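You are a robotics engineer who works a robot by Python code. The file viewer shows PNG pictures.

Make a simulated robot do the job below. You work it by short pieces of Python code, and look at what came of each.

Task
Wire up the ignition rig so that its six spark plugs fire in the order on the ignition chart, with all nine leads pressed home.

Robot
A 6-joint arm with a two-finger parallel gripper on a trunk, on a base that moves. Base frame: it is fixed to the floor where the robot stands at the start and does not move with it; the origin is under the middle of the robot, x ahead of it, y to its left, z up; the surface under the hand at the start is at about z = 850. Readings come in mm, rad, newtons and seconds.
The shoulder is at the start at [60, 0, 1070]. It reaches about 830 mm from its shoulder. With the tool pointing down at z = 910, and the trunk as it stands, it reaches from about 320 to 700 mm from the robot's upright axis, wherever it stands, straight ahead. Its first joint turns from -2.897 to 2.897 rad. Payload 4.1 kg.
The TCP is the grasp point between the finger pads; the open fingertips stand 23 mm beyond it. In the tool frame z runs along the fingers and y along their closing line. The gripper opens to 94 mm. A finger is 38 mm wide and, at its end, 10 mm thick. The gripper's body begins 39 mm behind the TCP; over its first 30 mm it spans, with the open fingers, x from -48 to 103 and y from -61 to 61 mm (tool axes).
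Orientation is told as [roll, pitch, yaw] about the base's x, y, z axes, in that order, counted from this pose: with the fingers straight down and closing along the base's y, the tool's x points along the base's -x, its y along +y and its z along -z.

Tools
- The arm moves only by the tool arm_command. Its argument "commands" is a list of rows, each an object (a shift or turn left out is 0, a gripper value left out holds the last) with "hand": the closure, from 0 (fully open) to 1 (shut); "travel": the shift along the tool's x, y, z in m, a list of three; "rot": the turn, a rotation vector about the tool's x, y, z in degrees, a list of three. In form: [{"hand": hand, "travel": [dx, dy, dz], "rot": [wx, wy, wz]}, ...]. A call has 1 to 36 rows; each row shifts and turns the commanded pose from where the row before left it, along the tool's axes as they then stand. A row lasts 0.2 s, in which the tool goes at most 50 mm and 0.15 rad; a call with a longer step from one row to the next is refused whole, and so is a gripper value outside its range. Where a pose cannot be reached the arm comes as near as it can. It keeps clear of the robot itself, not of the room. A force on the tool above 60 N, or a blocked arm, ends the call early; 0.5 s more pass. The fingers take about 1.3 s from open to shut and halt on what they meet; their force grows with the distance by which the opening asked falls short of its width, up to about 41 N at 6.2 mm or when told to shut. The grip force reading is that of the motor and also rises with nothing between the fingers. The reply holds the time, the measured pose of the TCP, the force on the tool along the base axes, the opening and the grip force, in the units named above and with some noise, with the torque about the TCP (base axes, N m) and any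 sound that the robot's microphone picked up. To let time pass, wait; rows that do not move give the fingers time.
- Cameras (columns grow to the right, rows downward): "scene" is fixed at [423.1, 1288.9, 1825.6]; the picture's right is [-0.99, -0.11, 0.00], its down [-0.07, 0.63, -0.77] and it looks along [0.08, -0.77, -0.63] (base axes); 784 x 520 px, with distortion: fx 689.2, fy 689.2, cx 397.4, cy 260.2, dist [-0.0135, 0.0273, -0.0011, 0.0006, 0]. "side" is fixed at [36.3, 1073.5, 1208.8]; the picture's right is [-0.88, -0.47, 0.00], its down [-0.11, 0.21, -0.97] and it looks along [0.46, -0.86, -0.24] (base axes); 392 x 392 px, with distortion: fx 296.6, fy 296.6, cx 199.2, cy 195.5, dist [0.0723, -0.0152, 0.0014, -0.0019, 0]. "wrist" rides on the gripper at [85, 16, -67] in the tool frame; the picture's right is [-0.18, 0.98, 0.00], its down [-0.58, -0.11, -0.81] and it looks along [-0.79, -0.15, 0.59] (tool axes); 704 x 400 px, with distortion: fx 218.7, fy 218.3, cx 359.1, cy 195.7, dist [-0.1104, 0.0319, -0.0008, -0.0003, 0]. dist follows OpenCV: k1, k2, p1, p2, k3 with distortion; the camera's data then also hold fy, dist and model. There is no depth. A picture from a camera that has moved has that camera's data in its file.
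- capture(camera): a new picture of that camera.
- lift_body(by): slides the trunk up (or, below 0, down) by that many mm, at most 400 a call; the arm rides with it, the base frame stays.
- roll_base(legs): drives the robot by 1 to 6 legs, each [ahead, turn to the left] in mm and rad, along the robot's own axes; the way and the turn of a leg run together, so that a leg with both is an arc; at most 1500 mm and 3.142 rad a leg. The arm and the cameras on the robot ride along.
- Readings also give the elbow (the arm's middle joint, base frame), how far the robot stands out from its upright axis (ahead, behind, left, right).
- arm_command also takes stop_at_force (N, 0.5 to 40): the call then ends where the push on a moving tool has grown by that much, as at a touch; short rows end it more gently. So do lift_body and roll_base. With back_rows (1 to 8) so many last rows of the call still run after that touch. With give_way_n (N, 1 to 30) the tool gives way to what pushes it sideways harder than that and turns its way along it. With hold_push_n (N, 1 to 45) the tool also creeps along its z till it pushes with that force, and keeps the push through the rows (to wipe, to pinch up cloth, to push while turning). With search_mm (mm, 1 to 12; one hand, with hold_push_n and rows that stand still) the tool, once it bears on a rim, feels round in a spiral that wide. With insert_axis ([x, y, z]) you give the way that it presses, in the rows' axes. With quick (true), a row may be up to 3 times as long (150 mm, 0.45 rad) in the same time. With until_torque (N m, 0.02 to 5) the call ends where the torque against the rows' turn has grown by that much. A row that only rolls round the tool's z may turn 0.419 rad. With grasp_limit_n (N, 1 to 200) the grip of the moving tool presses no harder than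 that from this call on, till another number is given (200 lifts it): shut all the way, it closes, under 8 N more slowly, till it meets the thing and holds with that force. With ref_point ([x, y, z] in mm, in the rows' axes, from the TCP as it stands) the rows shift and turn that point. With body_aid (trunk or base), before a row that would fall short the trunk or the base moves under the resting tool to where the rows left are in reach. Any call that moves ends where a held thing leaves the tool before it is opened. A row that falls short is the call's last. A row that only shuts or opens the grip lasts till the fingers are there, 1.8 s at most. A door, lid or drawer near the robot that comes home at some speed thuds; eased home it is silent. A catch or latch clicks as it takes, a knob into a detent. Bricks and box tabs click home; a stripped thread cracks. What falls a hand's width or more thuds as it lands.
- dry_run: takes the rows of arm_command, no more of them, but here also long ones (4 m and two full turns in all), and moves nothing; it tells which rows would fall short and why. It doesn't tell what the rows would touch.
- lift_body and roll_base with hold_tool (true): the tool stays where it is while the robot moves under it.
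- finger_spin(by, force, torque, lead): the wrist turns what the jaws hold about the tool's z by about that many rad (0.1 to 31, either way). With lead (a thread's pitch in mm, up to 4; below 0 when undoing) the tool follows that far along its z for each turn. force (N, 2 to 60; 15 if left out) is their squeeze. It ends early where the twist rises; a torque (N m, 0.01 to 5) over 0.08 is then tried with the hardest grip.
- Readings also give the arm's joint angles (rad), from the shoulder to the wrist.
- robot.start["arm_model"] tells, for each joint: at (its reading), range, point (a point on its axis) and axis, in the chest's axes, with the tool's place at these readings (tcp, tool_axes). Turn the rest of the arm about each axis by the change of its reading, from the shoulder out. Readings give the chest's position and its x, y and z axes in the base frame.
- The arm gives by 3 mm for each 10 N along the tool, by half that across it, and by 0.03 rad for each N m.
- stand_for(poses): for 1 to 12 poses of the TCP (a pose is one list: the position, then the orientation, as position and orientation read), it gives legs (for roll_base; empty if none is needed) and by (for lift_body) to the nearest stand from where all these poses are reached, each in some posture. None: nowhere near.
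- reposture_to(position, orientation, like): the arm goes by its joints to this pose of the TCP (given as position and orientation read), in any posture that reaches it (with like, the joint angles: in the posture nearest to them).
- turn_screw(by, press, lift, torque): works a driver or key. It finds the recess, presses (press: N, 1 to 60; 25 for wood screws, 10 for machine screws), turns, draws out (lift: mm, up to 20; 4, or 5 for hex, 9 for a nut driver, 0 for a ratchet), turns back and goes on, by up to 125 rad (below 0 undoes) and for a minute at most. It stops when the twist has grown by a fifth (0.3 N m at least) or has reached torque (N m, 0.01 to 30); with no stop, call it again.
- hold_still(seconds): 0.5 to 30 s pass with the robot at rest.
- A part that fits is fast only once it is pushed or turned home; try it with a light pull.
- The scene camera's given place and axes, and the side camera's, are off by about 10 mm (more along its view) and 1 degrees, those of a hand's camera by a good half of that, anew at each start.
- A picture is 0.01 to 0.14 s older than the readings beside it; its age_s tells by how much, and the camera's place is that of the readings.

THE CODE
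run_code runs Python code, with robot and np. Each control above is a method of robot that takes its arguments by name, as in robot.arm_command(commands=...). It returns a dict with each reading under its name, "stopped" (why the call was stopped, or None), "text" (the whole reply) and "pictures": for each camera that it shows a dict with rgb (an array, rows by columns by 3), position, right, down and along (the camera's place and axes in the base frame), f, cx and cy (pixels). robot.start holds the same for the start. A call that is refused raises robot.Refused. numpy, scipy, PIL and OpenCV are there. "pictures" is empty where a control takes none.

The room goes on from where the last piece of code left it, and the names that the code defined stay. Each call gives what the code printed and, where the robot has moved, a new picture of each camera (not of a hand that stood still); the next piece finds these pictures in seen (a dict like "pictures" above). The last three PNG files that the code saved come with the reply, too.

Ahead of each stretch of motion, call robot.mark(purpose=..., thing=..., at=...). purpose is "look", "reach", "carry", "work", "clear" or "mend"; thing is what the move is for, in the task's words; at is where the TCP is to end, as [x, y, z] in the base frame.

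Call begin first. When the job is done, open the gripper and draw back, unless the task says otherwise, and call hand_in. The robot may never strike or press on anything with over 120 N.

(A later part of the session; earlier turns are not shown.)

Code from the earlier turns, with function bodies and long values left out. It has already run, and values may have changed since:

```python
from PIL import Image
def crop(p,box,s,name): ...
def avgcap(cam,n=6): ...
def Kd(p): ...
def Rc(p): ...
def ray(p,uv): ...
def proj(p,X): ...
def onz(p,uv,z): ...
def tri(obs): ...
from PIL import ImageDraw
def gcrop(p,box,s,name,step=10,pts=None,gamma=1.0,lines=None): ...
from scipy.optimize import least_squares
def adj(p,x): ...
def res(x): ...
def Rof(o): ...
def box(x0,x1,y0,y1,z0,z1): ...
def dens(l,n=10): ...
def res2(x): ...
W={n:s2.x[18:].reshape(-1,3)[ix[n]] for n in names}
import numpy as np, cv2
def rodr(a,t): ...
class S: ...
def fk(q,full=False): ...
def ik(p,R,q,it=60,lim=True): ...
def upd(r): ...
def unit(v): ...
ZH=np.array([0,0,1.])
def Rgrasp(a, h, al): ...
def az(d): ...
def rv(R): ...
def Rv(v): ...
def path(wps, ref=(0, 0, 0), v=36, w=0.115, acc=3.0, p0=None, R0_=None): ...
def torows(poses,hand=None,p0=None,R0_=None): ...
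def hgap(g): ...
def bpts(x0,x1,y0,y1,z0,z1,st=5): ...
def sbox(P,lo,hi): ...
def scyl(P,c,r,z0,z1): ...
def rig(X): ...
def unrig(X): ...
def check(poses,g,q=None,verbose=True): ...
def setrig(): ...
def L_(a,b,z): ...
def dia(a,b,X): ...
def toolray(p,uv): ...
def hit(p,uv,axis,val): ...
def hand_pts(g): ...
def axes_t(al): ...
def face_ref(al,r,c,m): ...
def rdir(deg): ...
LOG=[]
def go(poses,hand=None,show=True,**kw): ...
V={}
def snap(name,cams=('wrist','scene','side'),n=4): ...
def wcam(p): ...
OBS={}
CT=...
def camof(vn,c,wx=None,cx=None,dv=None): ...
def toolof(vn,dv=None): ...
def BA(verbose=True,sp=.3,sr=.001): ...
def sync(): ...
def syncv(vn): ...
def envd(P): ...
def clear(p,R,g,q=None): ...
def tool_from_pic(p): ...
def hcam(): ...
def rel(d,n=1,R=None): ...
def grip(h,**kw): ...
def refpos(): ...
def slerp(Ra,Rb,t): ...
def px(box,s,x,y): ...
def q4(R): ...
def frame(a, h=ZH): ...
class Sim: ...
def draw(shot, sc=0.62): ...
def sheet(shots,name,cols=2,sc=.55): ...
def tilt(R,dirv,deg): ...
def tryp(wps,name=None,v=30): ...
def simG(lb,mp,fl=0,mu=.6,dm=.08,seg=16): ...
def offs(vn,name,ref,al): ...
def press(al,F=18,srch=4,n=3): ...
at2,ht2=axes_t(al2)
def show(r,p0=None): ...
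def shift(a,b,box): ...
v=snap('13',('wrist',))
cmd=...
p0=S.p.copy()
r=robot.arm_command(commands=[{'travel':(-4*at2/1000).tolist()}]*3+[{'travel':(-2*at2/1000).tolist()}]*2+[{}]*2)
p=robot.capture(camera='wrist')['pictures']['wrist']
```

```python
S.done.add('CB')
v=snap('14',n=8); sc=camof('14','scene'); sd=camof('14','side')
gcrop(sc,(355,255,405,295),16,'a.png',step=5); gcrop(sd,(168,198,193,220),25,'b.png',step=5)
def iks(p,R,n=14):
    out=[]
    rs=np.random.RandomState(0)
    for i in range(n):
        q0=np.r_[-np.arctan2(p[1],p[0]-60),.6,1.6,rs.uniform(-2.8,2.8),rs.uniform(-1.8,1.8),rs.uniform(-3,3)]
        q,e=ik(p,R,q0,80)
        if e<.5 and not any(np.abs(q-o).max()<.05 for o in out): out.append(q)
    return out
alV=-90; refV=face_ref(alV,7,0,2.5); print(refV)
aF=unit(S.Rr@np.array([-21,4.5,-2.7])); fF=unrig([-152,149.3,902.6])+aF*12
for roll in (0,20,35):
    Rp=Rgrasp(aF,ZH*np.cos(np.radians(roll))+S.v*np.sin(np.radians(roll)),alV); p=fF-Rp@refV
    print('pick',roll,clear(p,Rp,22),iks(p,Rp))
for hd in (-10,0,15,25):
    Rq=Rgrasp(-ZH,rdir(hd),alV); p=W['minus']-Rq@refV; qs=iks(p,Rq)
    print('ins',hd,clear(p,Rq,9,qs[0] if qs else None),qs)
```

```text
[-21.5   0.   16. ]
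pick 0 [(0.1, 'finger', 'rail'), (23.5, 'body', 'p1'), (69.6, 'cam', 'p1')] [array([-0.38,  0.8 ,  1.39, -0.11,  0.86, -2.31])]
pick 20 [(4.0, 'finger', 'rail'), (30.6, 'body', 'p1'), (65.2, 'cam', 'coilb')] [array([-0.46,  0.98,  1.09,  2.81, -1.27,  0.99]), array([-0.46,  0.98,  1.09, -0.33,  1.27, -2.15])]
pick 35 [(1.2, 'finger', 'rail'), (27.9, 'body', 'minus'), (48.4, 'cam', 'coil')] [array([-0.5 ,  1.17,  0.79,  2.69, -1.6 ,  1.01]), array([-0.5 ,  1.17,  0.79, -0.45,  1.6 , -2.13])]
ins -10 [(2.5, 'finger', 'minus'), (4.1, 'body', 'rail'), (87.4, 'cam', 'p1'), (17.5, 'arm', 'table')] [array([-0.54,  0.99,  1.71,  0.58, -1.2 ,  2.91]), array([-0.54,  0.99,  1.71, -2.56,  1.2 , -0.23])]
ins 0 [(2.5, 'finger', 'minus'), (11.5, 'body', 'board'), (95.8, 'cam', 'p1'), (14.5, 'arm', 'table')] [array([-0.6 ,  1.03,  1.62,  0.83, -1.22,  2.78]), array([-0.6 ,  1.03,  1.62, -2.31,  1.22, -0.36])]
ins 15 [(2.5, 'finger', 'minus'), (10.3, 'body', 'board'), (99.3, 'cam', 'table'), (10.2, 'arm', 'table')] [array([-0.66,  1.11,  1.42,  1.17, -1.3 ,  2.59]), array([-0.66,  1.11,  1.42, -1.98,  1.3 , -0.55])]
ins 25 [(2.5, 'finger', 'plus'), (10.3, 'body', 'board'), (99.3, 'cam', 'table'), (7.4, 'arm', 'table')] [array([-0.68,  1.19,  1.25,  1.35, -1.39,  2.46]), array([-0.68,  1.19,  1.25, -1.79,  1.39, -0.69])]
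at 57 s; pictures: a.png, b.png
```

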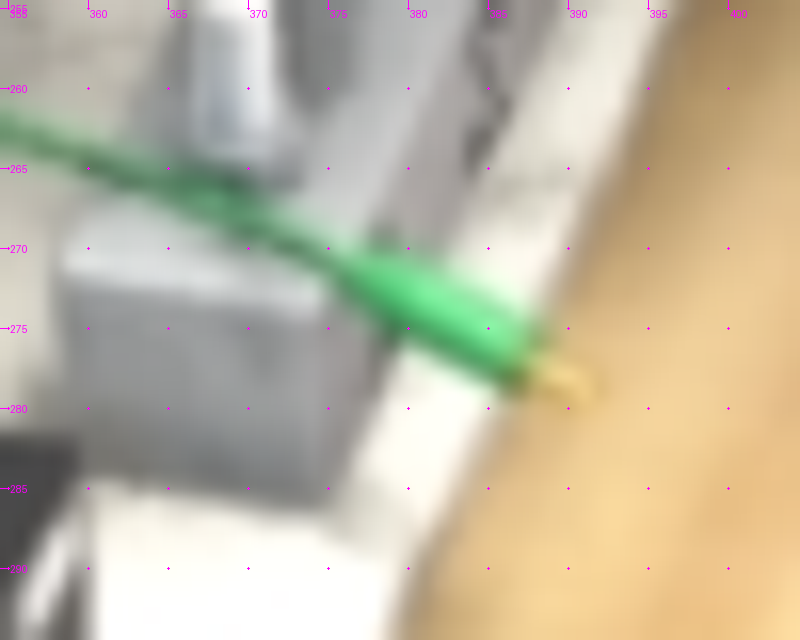

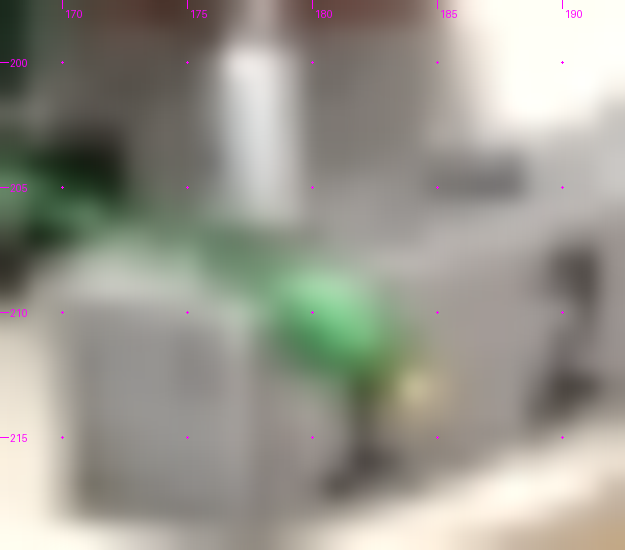

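```python
fF,e1=tri([(sc,(387.3,276.9)),(sd,(182.7,211.9))]); nF,e2=tri([(sc,(376,271)),(sd,(178.6,209))]); tF,e3=tri([(sc,(391.6,279)),(sd,(184.6,213.1))])
print(rig(fF),rig(nF),rig(tF),e1,e2,e3)
aF=unit(tF-nF); print(aF@S.Rr)
alV=-86; refV=face_ref(alV,8.5,0,2.5); atV,htV=axes_t(alV); print(refV)
Rp=Rgrasp(aF,ZH*np.cos(np.radians(22))+S.v*np.sin(np.radians(22)),alV); pp=fF-Rp@refV; print(clear(pp,Rp,24))
hov=pp-Rp[:,2]*32
sync()
up=S.p-S.R[:,2]*55
Rmid=Rv(ZH*np.radians(-80))@Rgrasp(-ZH,rdir(0),4); Rmid=tilt(Rmid,rdir(30),14)
wp=[(up,S.R),(unrig([-95,125,1005]),Rmid),(hov,Rp)]
ps=[(S.p,S.R)]*2+path(wp,v=30,w=.135)
Q,E,w=check(ps,24); print(Q[::4])
```

```text
[-164.5   152.17  899.47] [-137.57  143.92  903.01] [-174.29  153.46  897.2 ] [array([-0.1,  0.1]), array([ 0.1, -0. ])] [array([-0.,  0.]), array([ 0., -0.])] [array([-0.,  0.]), array([ 0., -0.])]
[-0.96  0.25 -0.15]
[-21.9    0.    17.34]
[(2.6, 'finger', 'rail'), (28.3, 'body', 'p1'), (63.1, 'cam', 'coilb')]
rows 33 ikerr 229.1 max dq 0.16 qmin [-0.47  0.79  0.94 -0.35  0.85  0.41] qmax [-0.21  1.02  1.18 -0.16  1.44  3.  ] end [-0.47  1.02  0.94 -0.29  1.44  3.  ] {'finger': (4.4, 'CB', 0), 'body': (9.3, 'T1', 0), 'cam': (17.6, 'p1', 0), 'arm': (103.2, 'T1', 0)}
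[[-0.21  1.    1.01 -0.16  0.85  0.41]
 [-0.22  0.9   1.07 -0.16  0.9   0.41]
 [-0.28  0.79  1.18 -0.25  0.94  0.98]
 [-0.32  0.79  1.16 -0.3   1.04  1.58]
 [-0.37  0.79  1.15 -0.31  1.13  2.15]
 [-0.42  0.82  1.13 -0.35  1.21  2.74]
 [-0.45  0.88  1.08 -0.35  1.3   3.  ]
 [-0.46  0.96  1.   -0.32  1.39  3.  ]
 [-0.47  1.02  0.94 -0.29  1.44  3.  ]]
at 57 s; pictures: none, as the robot has not moved
```

```python
Rmid=Rv(ZH*np.radians(80))@Rgrasp(-ZH,rdir(0),4); Rmid=tilt(Rmid,rdir(30),14)
wp=[(up,S.R),(unrig([-95,125,1000]),Rmid),(hov,Rp)]
ps=[(S.p,S.R)]*2+path(wp,v=30,w=.14)
Q,E,w=check(ps,24); print(Q[::4])
if E<1 and min(x[0] for x in w.values())>2:
    robot.mark(purpose='reach',thing='green lead',at=pp.tolist())
    r=go(ps,[hgap(20)]*6+[hgap(27)]*(len(ps)-6)); v=snap('15'); c=camof('15','wrist')
    gcrop(c,(270,70,450,260),6,'a.png',pts=proj(c,np.array([fF,nF,tF,W['rt_np'],W['p1']])))
```

```text
rows 28 ikerr 0.0 max dq 0.13 qmin [-0.47  0.75  0.94 -0.29  0.85 -2.14] qmax [-0.21  1.02  1.23 -0.16  1.44  0.41] end [-0.47  1.02  0.94 -0.29  1.44 -2.14] {'finger': (4.4, 'CB', 0), 'body': (9.3, 'T1', 0), 'cam': (17.6, 'p1', 0), 'arm': (103.2, 'T1', 0)}
[[-0.21  1.    1.01 -0.16  0.85  0.41]
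 [-0.22  0.9   1.07 -0.16  0.9   0.41]
 [-0.26  0.78  1.2  -0.17  0.91 -0.03]
 [-0.3   0.76  1.22 -0.18  0.95 -0.53]
 [-0.34  0.76  1.21 -0.18  1.05 -1.03]
 [-0.39  0.84  1.13 -0.19  1.2  -1.51]
 [-0.44  0.96  0.99 -0.25  1.38 -1.97]]
t 64.7 p [592.  214.1 947.3] err [0.53 2.17 0.07] [-0.44 -0.3  -0.11] F [0.1 0.2 0.7] M [-0.03, -0.02, -0.01] gap 27.0 gf 0.2 q [-0.47  1.03  0.92 -0.29  1.45 -2.13] cz 1069.6 | None ["joints allow a turn about the tool's z of: [5.061, -0.873]"]
at 65 s; pictures: scene, wrist, side, a.png
```

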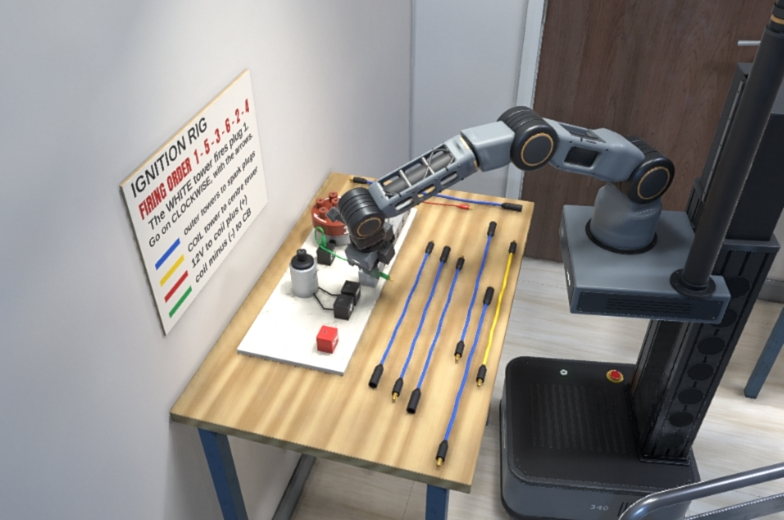

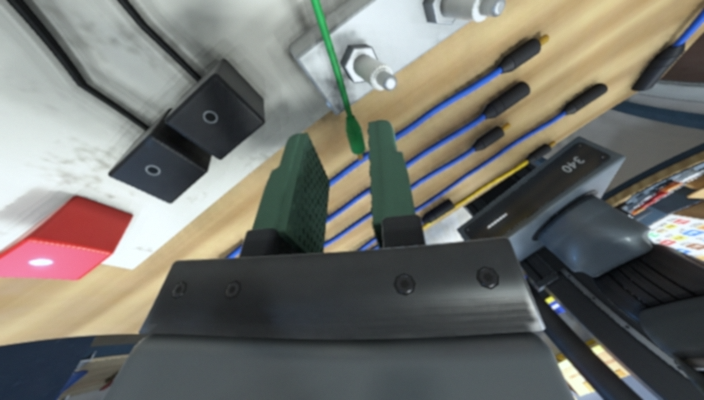

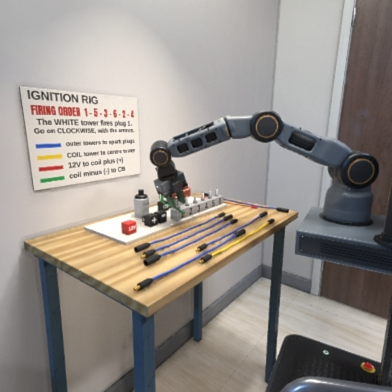

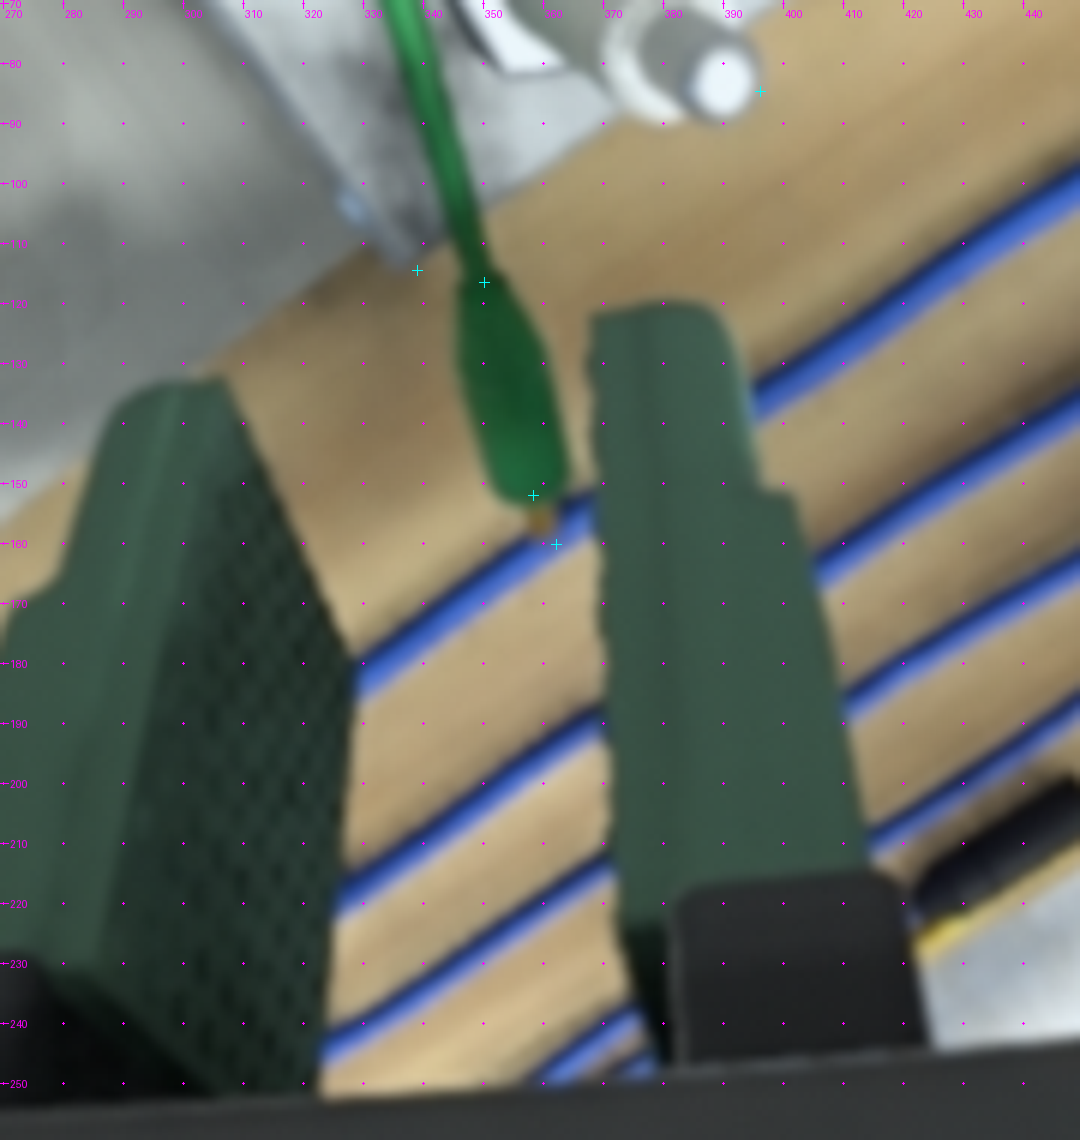

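```python
def mosaic(c,pts,name,h=14,s=9,cols=5,gamma=.8):
    ims=[]
    for k,(u,v) in pts.items():
        u0,v0=int(round(u)),int(round(v)); im=gcrop(c,(u0-h,v0-h,u0+h,v0+h),s,None,step=5,pts=[(u,v)],gamma=gamma); ImageDraw.Draw(im).text((4,im.height-12),k,fill=(255,255,0)); ims.append(im)
    w=ims[0].width; o=Image.new('RGB',(w*min(cols,len(ims)),w*-(-len(ims)//cols)))
    for i,im in enumerate(ims): o.paste(im,(w*(i%cols),w*(i//cols)))
    o.save(name)
def pred(vn,ks,cam='wrist'): c=camof(vn,cam); return {k:proj(c,W[k]) for k in ks}
mosaic(c,pred('15',['minus','plus','12V','p2','rt_fp','mt_fm','mt_nm','n1a','B1pinn','B3pinn']),'a.png')
```

```text
at 65 s; pictures: a.png
```

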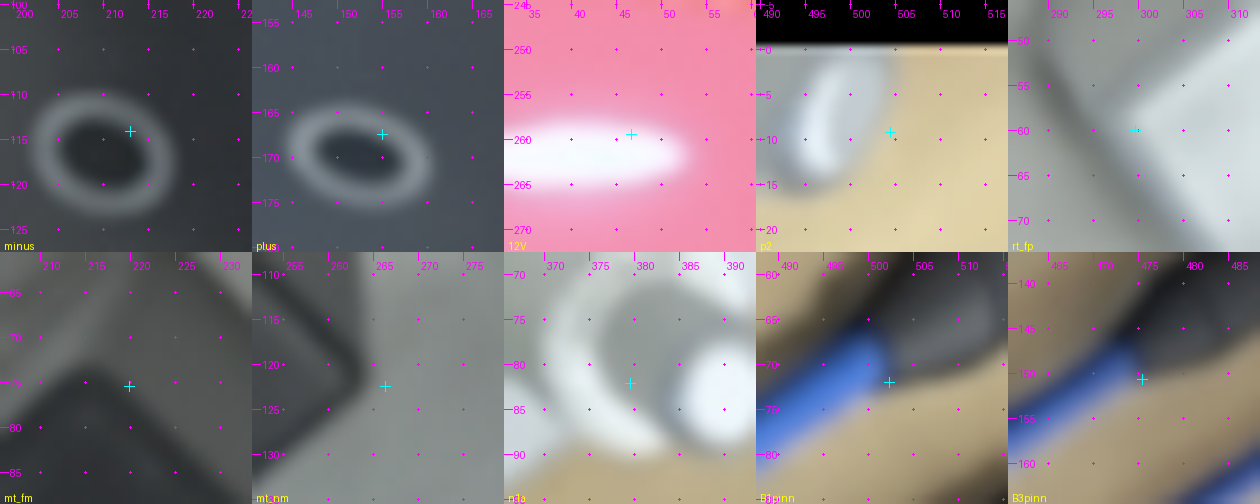

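```python
OBS[('15','wrist')]={'minus':(210,116.6,.4),'plus':(152.5,169.7,.4),'12V':(40.7,261.7),'p1':(390.3,83.3),'p2':(498.8,8.5,1),'rt_fp':(296.5,58.5,1),'mt_fm':(215.8,72.8),'mt_nm':(264.3,122),'rt_np':(336.7,114.5),'B1pinn':(501,69.3,1),'B3pinn':(474.3,148.3,1)}
BA(False,sp=1.3,sr=.002)
c=camof('15','wrist'); sc=camof('14','scene'); sd=camof('14','side')
def triw(obs,wt):
    X=tri(obs)[0]
    s=least_squares(lambda X:np.concatenate([(proj(p,X)-uv)/w for (p,uv),w in zip(obs,wt)]),X); return s.x,[(proj(p,s.x)-uv).round(1).tolist() for p,uv in obs]
fF,e1=triw([(sc,(387.3,276.9)),(sd,(182.7,211.9)),(c,(357.3,149.5))],(.5,.5,.7)); nF,e2=triw([(sc,(376,271)),(sd,(178.6,209)),(c,(349.2,116))],(.5,.5,.7)); tF,e3=triw([(sc,(391.6,279)),(sd,(184.6,213.1)),(c,(360,158))],(.5,.5,.7))
print(rig(nF),rig(fF),rig(tF),e1,e2,e3); aF=unit(tF-nF)
p,R=toolof('15'); print('in tool',(fF-p)@R,aF@R,'fit-reading',p-S.p)
Rp=Rgrasp(aF,ZH*np.cos(np.radians(22))+S.v*np.sin(np.radians(22)),alV); refV=face_ref(alV,8.5,0,3.0); pp=fF-Rp@refV; print(clear(pp,Rp,27),clear(pp,Rp,9),np.degrees(rv(Rp@R.T)))
S.p,S.R=p,R; sync()
ps=path([(pp,Rp)],v=12,acc=1.5); Q,E,w=check(ps,24)
if min(x[0] for x in w.values())>1:
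    r=go(ps,hgap(23)); v=snap('16',('wrist',)); H=hcam(); gcrop(v['wrist'],(290,100,420,230),7,'a.png',pts=proj(H,np.array([refV,refV-28*atV,refV+10*atV])),gamma=.7)
```

```text
cost 99.1 n 718 wx [ 5.4  -1.69 10.85 -0.2   0.16  0.19] cam in tool [ 76.19  20.69 -58.93]
[-138.09  143.34  902.94] [-164.32  150.86  898.56] [-173.83  152.78  896.14] [[-0.0, -0.1], [0.3, 0.1], [-0.1, 0.0]] [[0.2, -0.2], [0.2, -0.0], [-0.2, -0.1]] [[-0.2, 0.1], [0.0, 0.1], [0.1, 0.1]]
in tool [-21.93   1.67  52.23] [-1.   -0.01  0.09] fit-reading [ 0.76 -1.07  1.15]
[(1.6, 'finger', 'rail'), (28.9, 'body', 'p1'), (66.4, 'cam', 'coilb')] [(-2.5, 'finger', 'rail'), (28.9, 'body', 'p1'), (66.4, 'cam', 'coilb')] [-0.46 -1.35  0.02]
rows 5 ikerr 0.0 max dq 0.03 qmin [-0.47  1.02  0.93 -0.32  1.34 -2.13] qmax [-0.45  1.02  1.03 -0.3   1.44 -2.1 ] end [-0.45  1.02  1.03 -0.32  1.34 -2.1 ] {'finger': (0.3, 'rail', 4), 'body': (28.9, 'p1', 4), 'cam': (66.4, 'coilb', 4), 'arm': (120.9, 'p1', 4)}
at 65 s; pictures: none, as the robot has not moved
```

```python
alV=-89; atV,htV=axes_t(alV); refV=face_ref(alV,4.9,0,3.0)
Rp=Rgrasp(aF,ZH*np.cos(np.radians(3))+S.v*np.sin(np.radians(3)),alV); pp=fF-Rp@refV; print(refV,clear(pp,Rp,21),clear(pp,Rp,9))
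ps=path([(pp-Rp[:,2]*14,slerp(S.R,Rp,.85)),(pp-Rp[:,2]*1.5,Rp)],v=12,w=.09,acc=1.5); Q,E,w=check(ps,21)
if min(x[0] for x in w.values())>.5:
    r=go(ps,hgap(21)); v=snap('16',('wrist',)); H=hcam(); c=camof('16','wrist'); gcrop(v['wrist'],(290,60,440,230),7,'a.png',pts=np.r_[proj(H,np.array([refV,refV-28*atV,refV+10*atV])),proj(c,np.array([W['rt_np'],W['p1']]))],gamma=.7)
```

```text
[-22.07   0.    18.82] [(2.5, 'finger', 'rail'), (27.8, 'body', 'p1'), (71.2, 'cam', 'p1')] [(1.0, 'finger', 'rail'), (27.8, 'body', 'p1'), (71.2, 'cam', 'p1')]
rows 6 ikerr 0.0 max dq 0.14 qmin [-0.46  0.8   0.97 -0.29  0.9  -2.18] qmax [-0.4   1.    1.38 -0.2   1.41 -2.13] end [-0.4   0.8   1.38 -0.2   0.9  -2.18] {'finger': (3.9, 'rail', 5), 'body': (29.3, 'p1', 5), 'cam': (72.2, 'p1', 5), 'arm': (121.1, 'p1', 5)}
t 66.4 p [582.9 197.2 922.2] err [-2.49  1.7   0.01] [ 0.13 -0.01  0.03] F [0. 0. 0.] M [0.01, 0.0, 0.0] gap 20.9 gf 0.0 q [-0.41  0.8   1.38 -0.2   0.89 -2.18] cz 1069.6 | None ["joints allow a turn about the tool's z of: [5.061, -0.698]"]
at 66 s; pictures: scene, wrist, side, a.png
```

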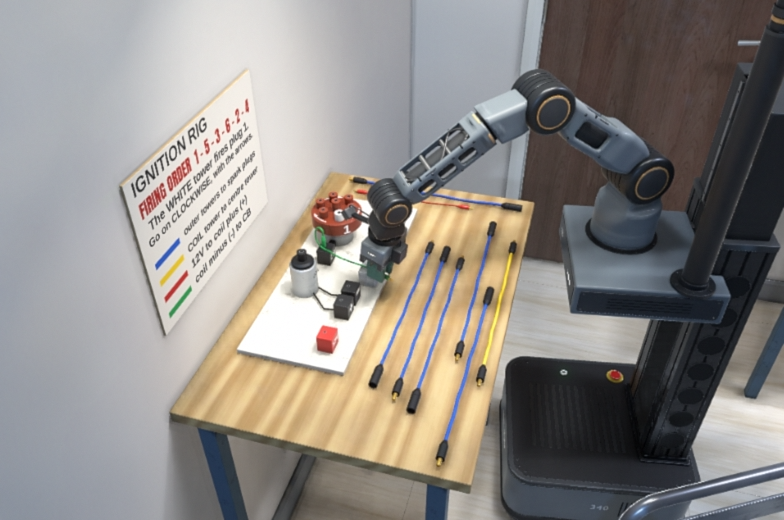

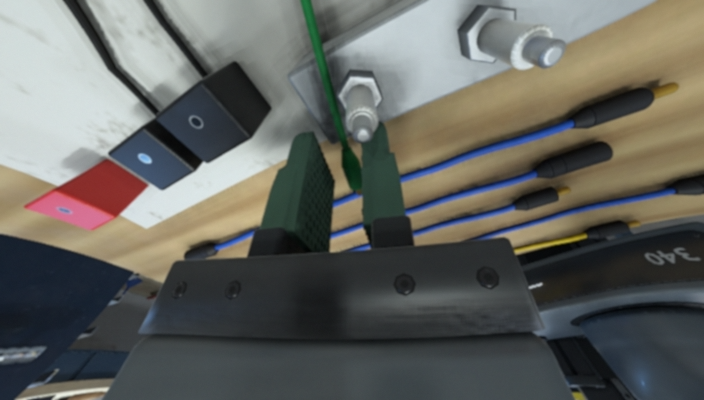

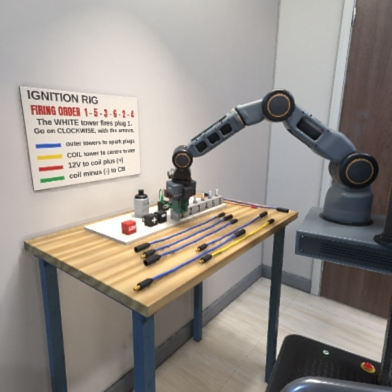

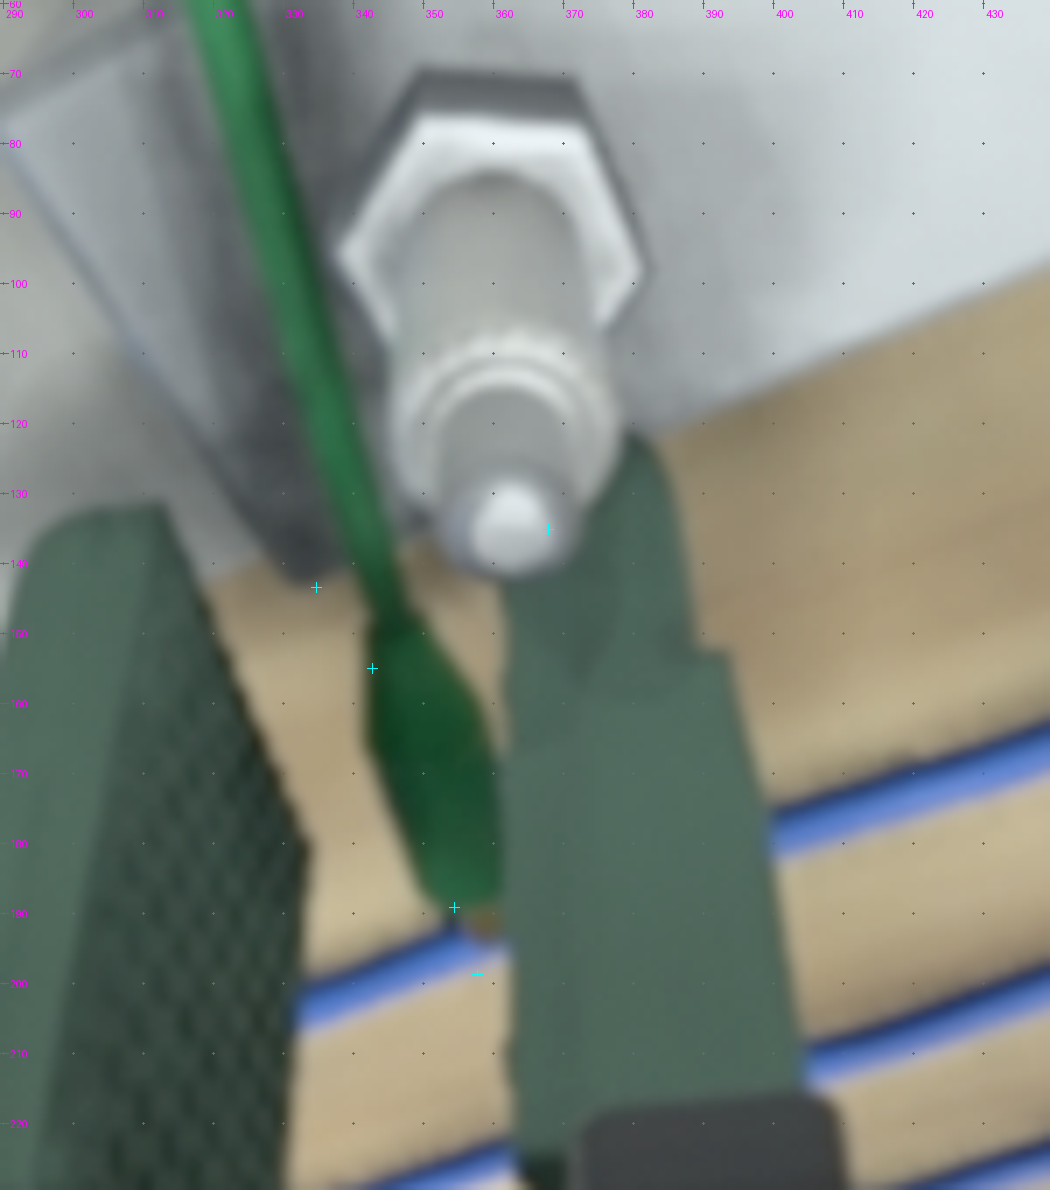

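```python
OBS[('16','wrist')]={'p1':(362.3,136),'rt_np':(332.5,143.3),'rt_fp':(289,78,1),'minus':(196.3,122,1),'plus':(145.3,158.5,1)}
BA(False,sp=1.5,sr=.002)
for vn in S.dv: print(vn,toolof(vn)[0]-V[vn]['p'],toolof(vn)[0]-tool_from_pic(V[vn]['wrist'])[0])
def toolof(vn,dv=None):
    p,R=V[vn]['p'],V[vn]['R']; d=(S.dv if dv is None else dv).get(vn)
    return (p,R) if d is None else (p+d[:3],Rv(d[3:])@R)
def camof(vn,c,wx=None,cx=None,dv=None):
    p=V[vn][c]
    if c!='wrist': return adj(p,(cx or S.cx)[c])
    wx=S.wx if wx is None else wx; q=dict(p); o,Rt=toolof(vn,dv); R=Rt@CT[1]
    q['position']=o+Rt@CT[0]+R@wx[:3]; q['right'],q['down'],q['along']=(R@Rv(wx[3:])).T; return q
S.dv={}
BA(True,sp=.8,sr=.002)
c=camof('16','wrist'); c15=camof('15','wrist'); sc=camof('14','scene'); sd=camof('14','side')
fF,e1=triw([(sc,(387.3,276.9)),(sd,(182.7,211.9)),(c15,(357.3,149.5)),(c,(356.3,184.5))],(.5,.5,.7,.7)); nF,e2=triw([(sc,(376,271)),(sd,(178.6,209)),(c15,(349.2,116)),(c,(345.5,150))],(.5,.5,.7,.7))
p,R=toolof('16'); print((fF-p)@R,(nF-p)@R,refV,e1,e2); print(clear(p,R,9),rig(W['rt_np']))
```

```text
cost 100.3 n 734 wx [ 5.4  -1.74 10.9  -0.22  0.17  0.18] cam in tool [ 76.17  20.68 -58.86]
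0 [ 1.61 -0.91  0.29] [ 1.91 -1.02 -0.31]
1 [ 0.4  -1.01 -0.53] [ 0.33 -1.43  0.11]
15 [ 0.85 -0.91  1.12] [-0.67 -0.63  0.23]
16 [ 1.61 -1.27  0.9 ] [-0.5  -1.14 -0.03]
2 [ 0.2  -1.89  1.5 ] [1.29 0.24 0.05]
4 [ 0.74 -0.37  0.15] [-0.51  0.89  0.1 ]
5 [-0.31 -0.45 -0.06] [-1.13  0.86 -0.48]
6 [ 0.4  -0.8   0.09] [-0.17  1.07 -0.01]
7 [ 1.41 -1.25 -0.67] [-0.15  0.03 -0.11]
8 [ 0.5  -1.06 -0.16] [-0.73  0.89 -0.23]
cost 100.3 n 734 wx [ 5.49 -1.74 10.66 -0.25  0.14  0.05] cam in tool [ 76.35  20.81 -59.  ]
('0', 'scene') {'CBt_np': [-1.6, 0.2]}
('0', 'side') {'p1s': [0.4, 1.1]}
('0', 'wrist') {'rt_np': [-1.4, 0.5]}
('1', 'wrist') {'CBt_nm': [-0.6, -1.5], 'mt_fm': [1.1, 0.1], 'CB': [1.6, 1.3], 'n2d': [0.0, 1.1], 'Gface': [-3.7, 1.5]}
('2', 'wrist') {'p2': [-2.2, 0.4], 'CBb_nm': [1.1, 0.7], 'B4pinn': [-2.0, 0.6], 'B5capn': [-2.0, 1.1], 'Ypn': [-3.0, 0.2]}
('4', 'wrist') {'Rf': [1.1, 0.1]}
('5', 'wrist') {'CBt_fp': [0.3, -1.1]}
('6', 'wrist') {}
('7', 'wrist') {'CB': [0.2, -1.3]}
('8', 'wrist') {'CB': [0.0, -1.3]}
('15', 'wrist') {'p2': [0.5, -1.2]}
('16', 'wrist') {}
F ('0', 'wrist') [[0.3, -0.5], [1.3, 1.0], [-1.3, 0.1], [-1.7, -1.2]]
F ('0', 'scene') [[0.2, -0.4], [0.1, -0.5], [0.3, -0.0]]
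F ('0', 'side') [[0.7, -0.1], [0.5, -0.3], [-0.2, -0.1]]
F ('1', 'wrist') [[1.0, -0.6], [1.5, 1.5], [-1.0, -0.1]]
F ('1', 'scene') [[-0.5, -0.4], [-0.4, -0.5], [0.2, -0.1]]
{'0': [0.68, -0.26, -0.04, -0.05, -0.0, -0.02], '1': [-0.2, -0.16, -0.83, -0.06, 0.17, -0.03], '15': [-0.16, 0.07, 0.65, -0.02, 0.03, -0.01], '16': [0.64, -0.12, 0.22, 0.01, -0.01, -0.03], '2': [-0.33, -0.93, 1.02, 0.01, -0.07, -0.02], '4': [-0.15, -0.02, 0.0, -0.01, 0.04, 0.06], '5': [-0.72, 0.73, -0.31, -0.0, 0.07, 0.02], '6': [-0.05, 0.32, -0.11, -0.01, -0.01, 0.01], '7': [0.34, 0.06, -0.46, 0.02, 0.01, -0.01], '8': [-0.12, 0.27, -0.17, 0.03, -0.01, -0.02]}
[-21.28   0.76  21.48] [ 6.26  1.   21.44] [-22.07   0.    18.82] [[0.3, -0.0], [0.5, 0.2], [0.7, -0.3], [-0.9, 0.0]] [[0.5, -0.1], [0.4, 0.1], [0.5, 0.1], [-0.7, -0.3]]
[(3.3, 'finger', 'rail'), (30.1, 'body', 'p1'), (71.7, 'cam', 'p1')] [-135.04  148.55  897.69]
at 66 s; pictures: none, as the robot has not moved
```

```python
sync(); d=S.R@np.array([.6,.8,3.6])
r=go(rel(d,3),stop_at_force=2.5)
v=snap('17',('wrist',)); print(shift(V['16']['wrist'],v['wrist'],(343,152,358,188)),S.p-V['16']['p'])
r=grip(1.0); v=snap('18',('wrist',)); H=hcam(); gcrop(v['wrist'],(290,100,420,230),7,'a.png',pts=proj(H,np.array([refV,refV-28*atV,refV+10*atV])),gamma=.6)
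gcrop(V['17']['wrist'],(290,100,420,230),7,'b.png',pts=proj(H,np.array([refV,refV-28*atV,refV+10*atV])),gamma=.6)
```

```text
t 67.4 p [584.4 194.  920.8] err [ 0.84 -1.83  2.01] [0. 0. 0.] F [-0.3  0.1  1.6] M [-0.05, -0.03, -0.03] gap 20.9 gf 0.0 q [-0.4   0.81  1.38 -0.2   0.89 -2.19] cz 1069.7 | None ["joints allow a turn about the tool's z of: [5.061, -0.698]"]
[-2.14  4.38] [ 1.5 -3.2 -1.4]
gap 9.1 gf 40.4 F [0.5 6.1 3.6] p [584.9 198.2 921.4] None []
at 68 s; pictures: scene, wrist, side, a.png, b.png
```

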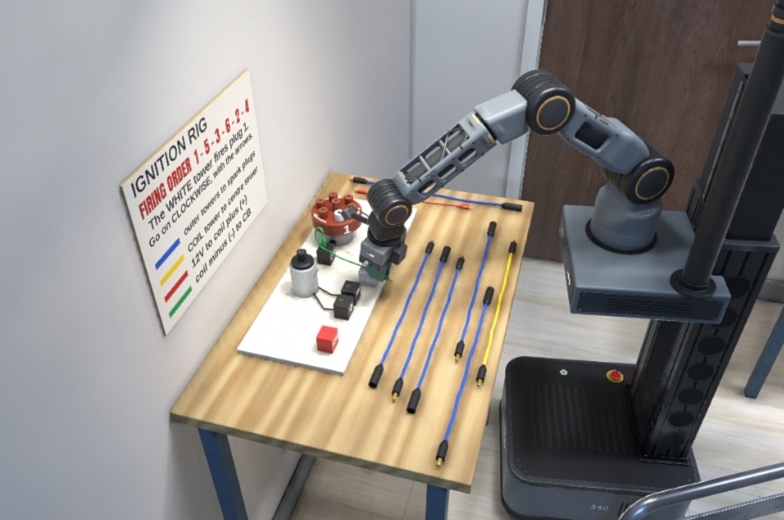

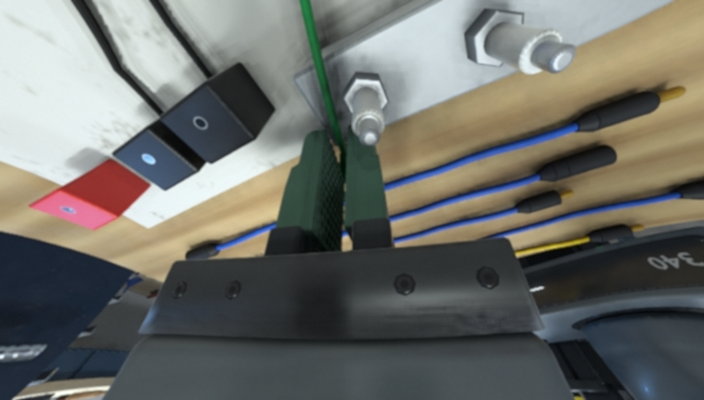

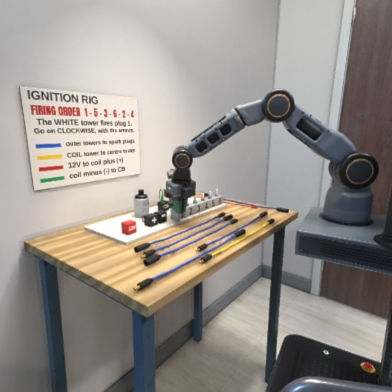

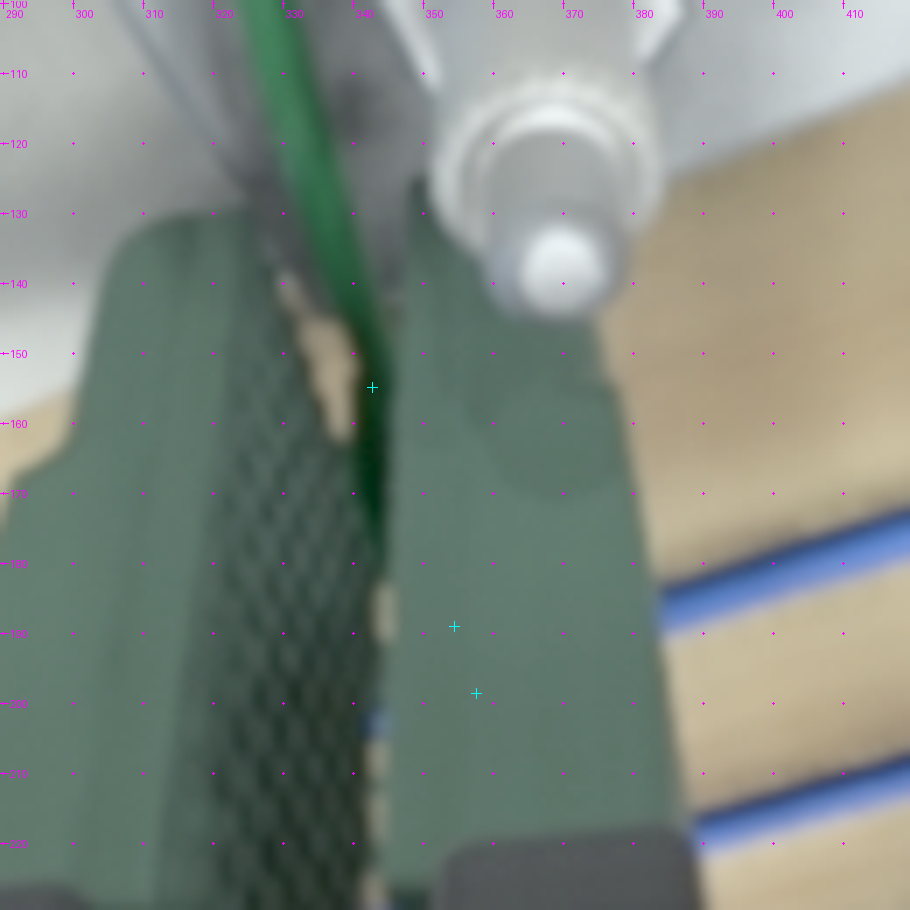

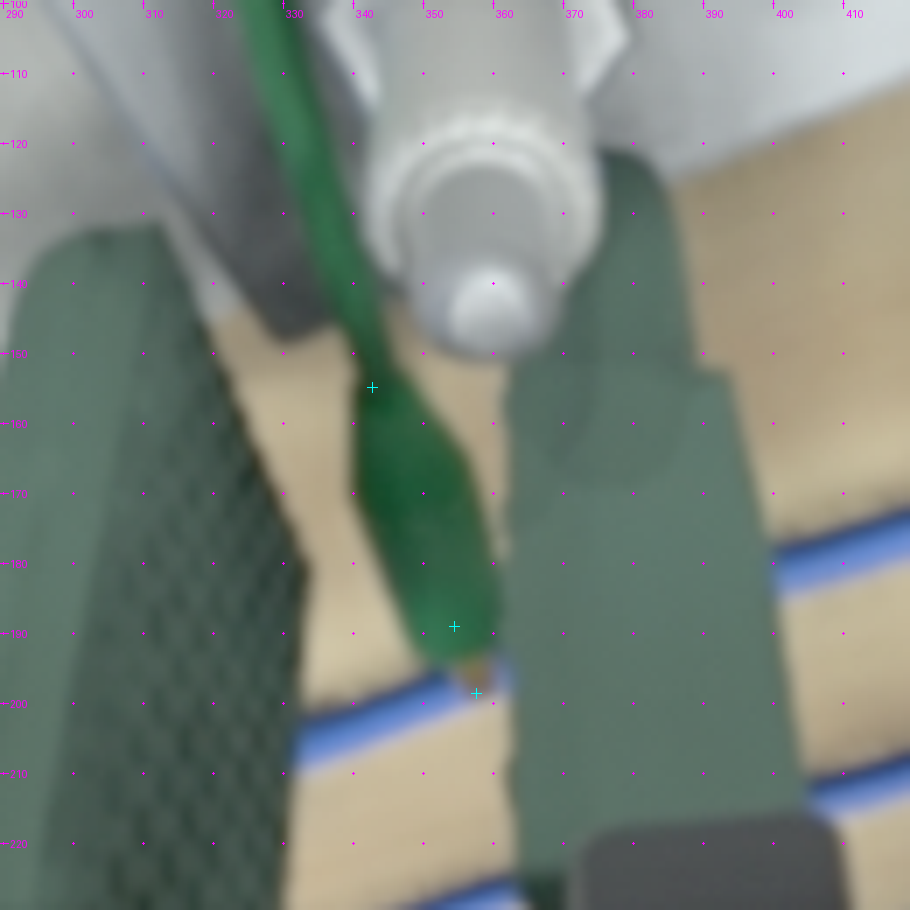

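```python
sync(); refV=np.array([-21.6,0,19.6]); ref=refV; al=alV
Rq=Rgrasp(-ZH,rdir(10),alV); f0=refpos()
wp=[(f0+S.Rr@np.array([-3,4,20]),slerp(S.R,Rq,.06)),(unrig([-135,185,935]),tilt(slerp(S.R,Rq,.55),S.v,10)),(W['minus']+[0,0,19],Rq)]
ps=path(wp,ref,v=25,w=.1); Q,E,w=check(ps,9); print(Q[::3]); print(robot.dry_run(commands=torows(ps))['text'])
print([round(np.linalg.norm(p+R@(ref-28*atV)-W['CB']-28*ZH)) for p,R in ps])
```

```text
rows 18 ikerr 0.0 max dq 0.14 qmin [-0.66  0.7   1.4  -2.06  0.79 -2.18] qmax [-0.41  1.02  1.58 -0.21  1.25 -0.51] end [-0.65  1.02  1.54 -2.06  1.25 -0.51] {'finger': (6.5, 'rail', 0), 'body': (31.4, 'board', 17), 'cam': (73.9, 'p1', 0), 'arm': (33.7, 'table', 17)}
[[-0.41  0.79  1.4  -0.21  0.87 -2.18]
 [-0.48  0.71  1.49 -0.48  0.79 -1.93]
 [-0.58  0.72  1.52 -0.91  0.81 -1.6 ]
 [-0.64  0.77  1.55 -1.33  0.89 -1.25]
 [-0.66  0.85  1.58 -1.72  1.01 -0.87]
 [-0.65  0.98  1.55 -2.01  1.2  -0.57]]
every row is in reach
[151, 152, 154, 156, 156, 156, 156, 156, 157, 156, 156, 155, 154, 152, 150, 148, 147, 146]
at 68 s; pictures: scene, wrist, side
```

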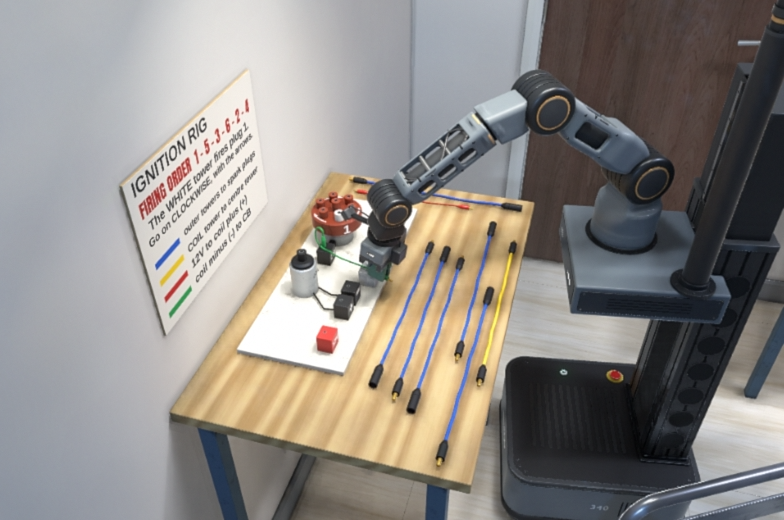

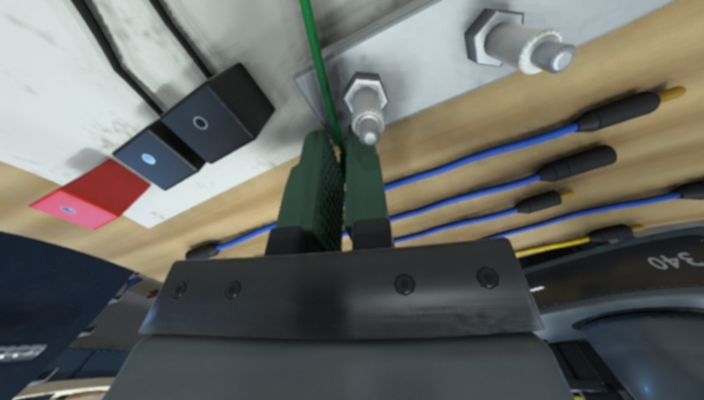

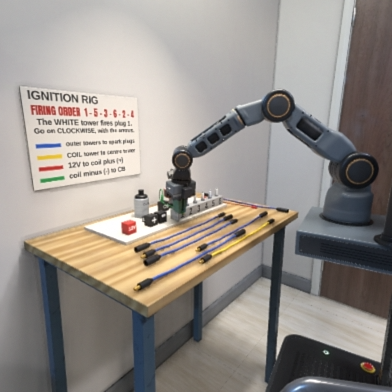

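```python
robot.mark(purpose='carry',thing='green lead',at=(W['minus']-Rq@ref).tolist())
r=go(ps); v=snap('19',n=8); c=camof('19','wrist'); sc=camof('19','scene'); sd=camof('19','side')
p,R=toolof('19'); PP=np.array([p+R@(ref+k*atV) for k in (10,0)])
gcrop(c,(270,120,430,260),6,'a.png',pts=proj(c,np.r_[PP,[W['minus'],W['plus'],W['mt_fm'],W['mt_nm']]]),gamma=.6)
gcrop(sc,(325,255,385,305),14,'b.png',step=5,pts=proj(sc,PP),gamma=.7); gcrop(sd,(140,190,180,225),20,'c.png',step=5,pts=proj(sd,PP),gamma=.7)
```

```text
t 72.4 p [626.8 242.2 937.2] err [ 0.4  -3.86 -2.08] [-0.05  0.45  0.17] F [-0.1 -0.6  0.3] M [-0.02, 0.01, -0.01] gap 9.1 gf 41.1 q [-0.64  1.02  1.54 -2.07  1.24 -0.51] cz 1069.6 | None ["joints allow a turn about the tool's z of: [3.491, -2.443]"]
at 72 s; pictures: scene, wrist, side, a.png, b.png, c.png
```

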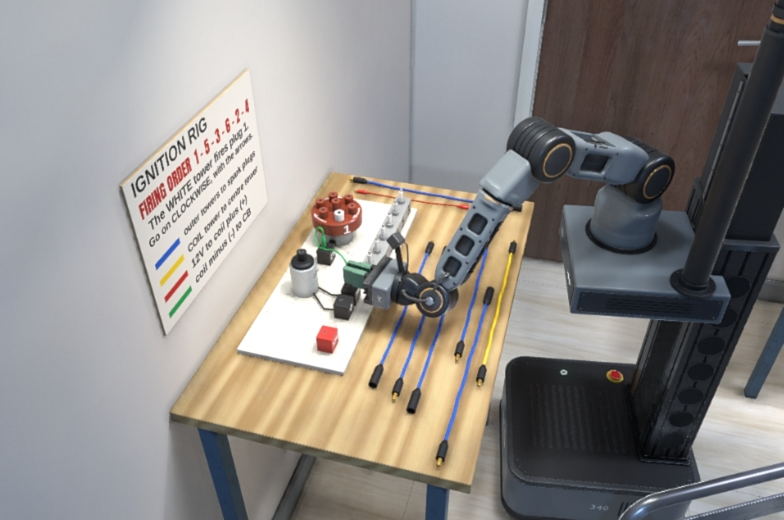

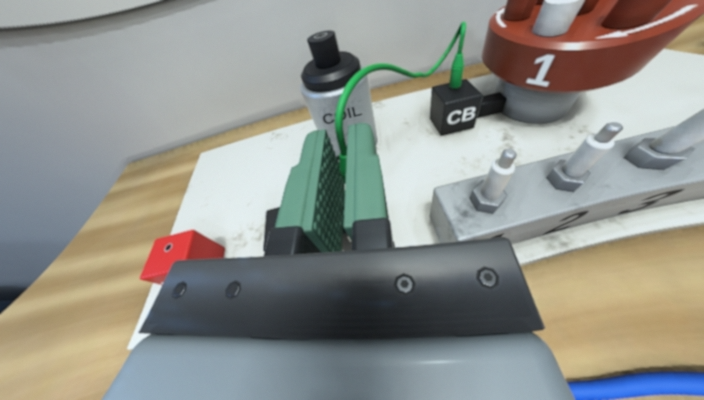

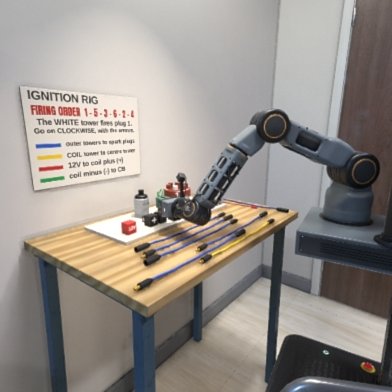

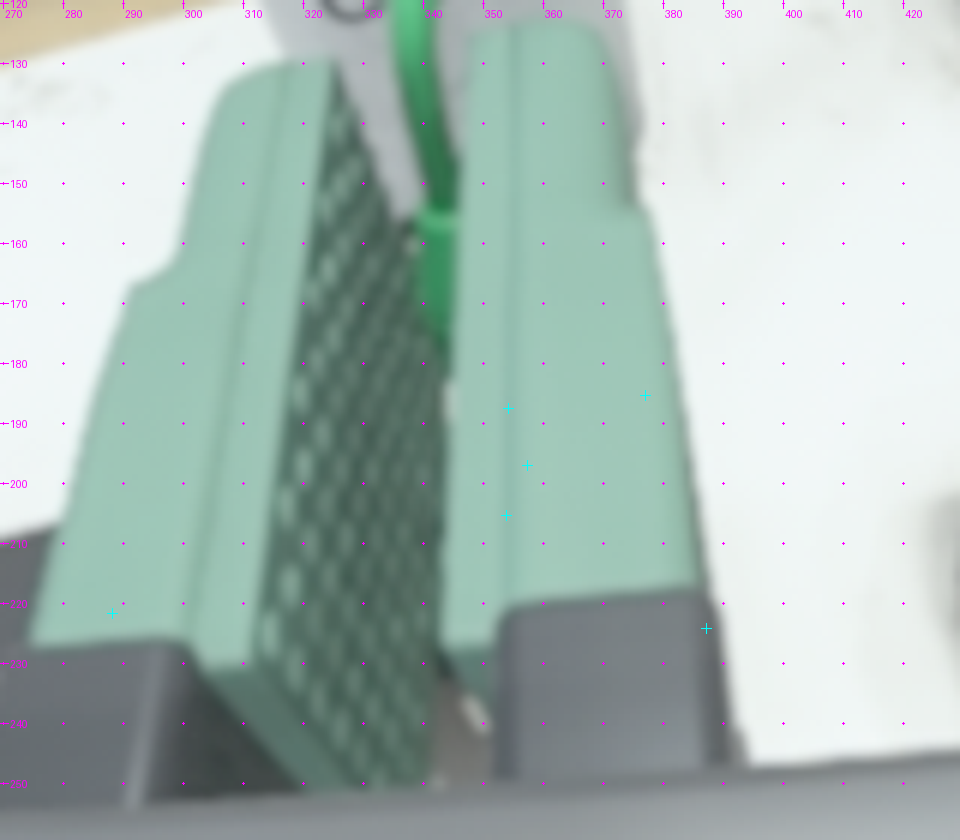

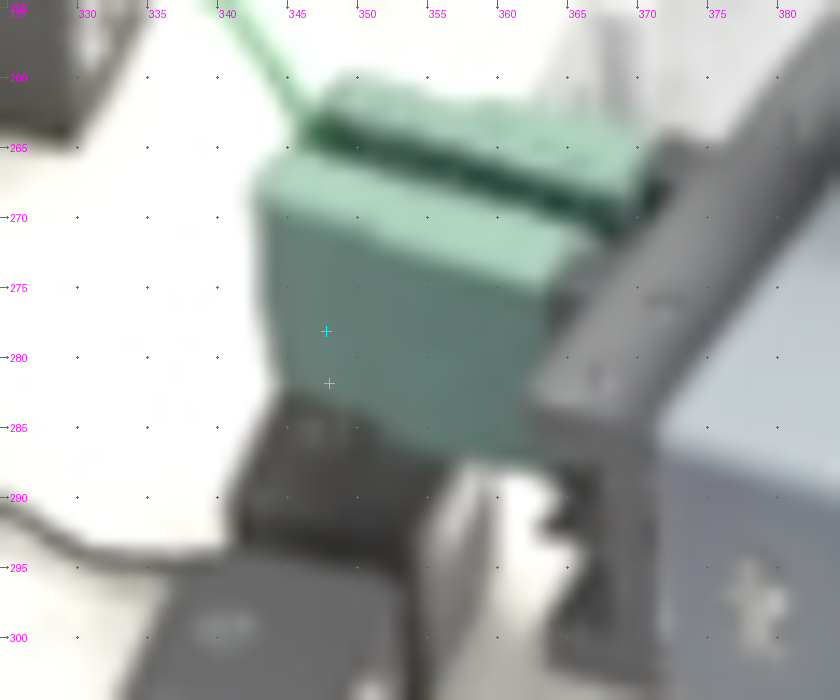

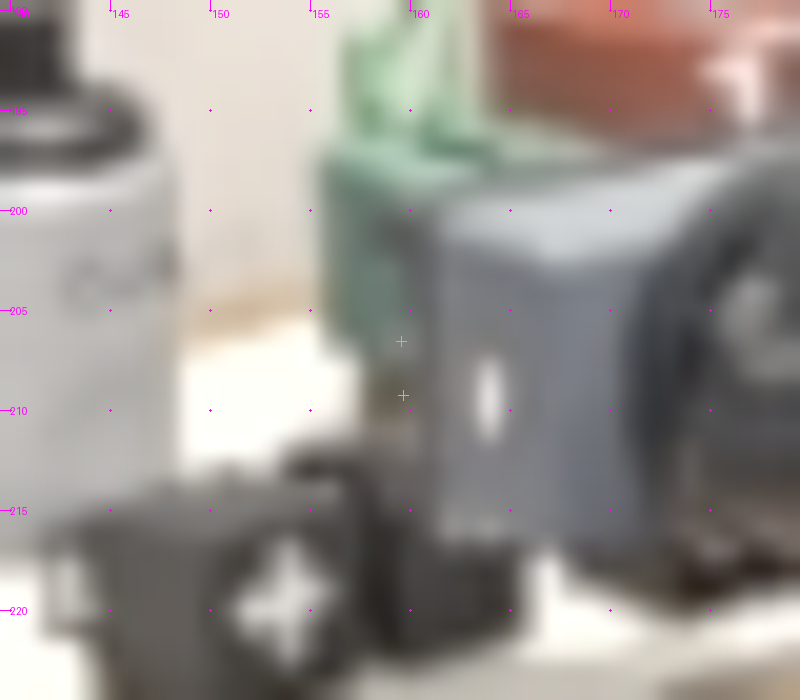

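```python
mosaic(c,pred('19',['12V','coil','p1','p2','rt_fp','CBb_np','CBb_nm','CBt_np','CBt_fp','b_pf']),'a.png')
```

```text
at 72 s; pictures: a.png
```

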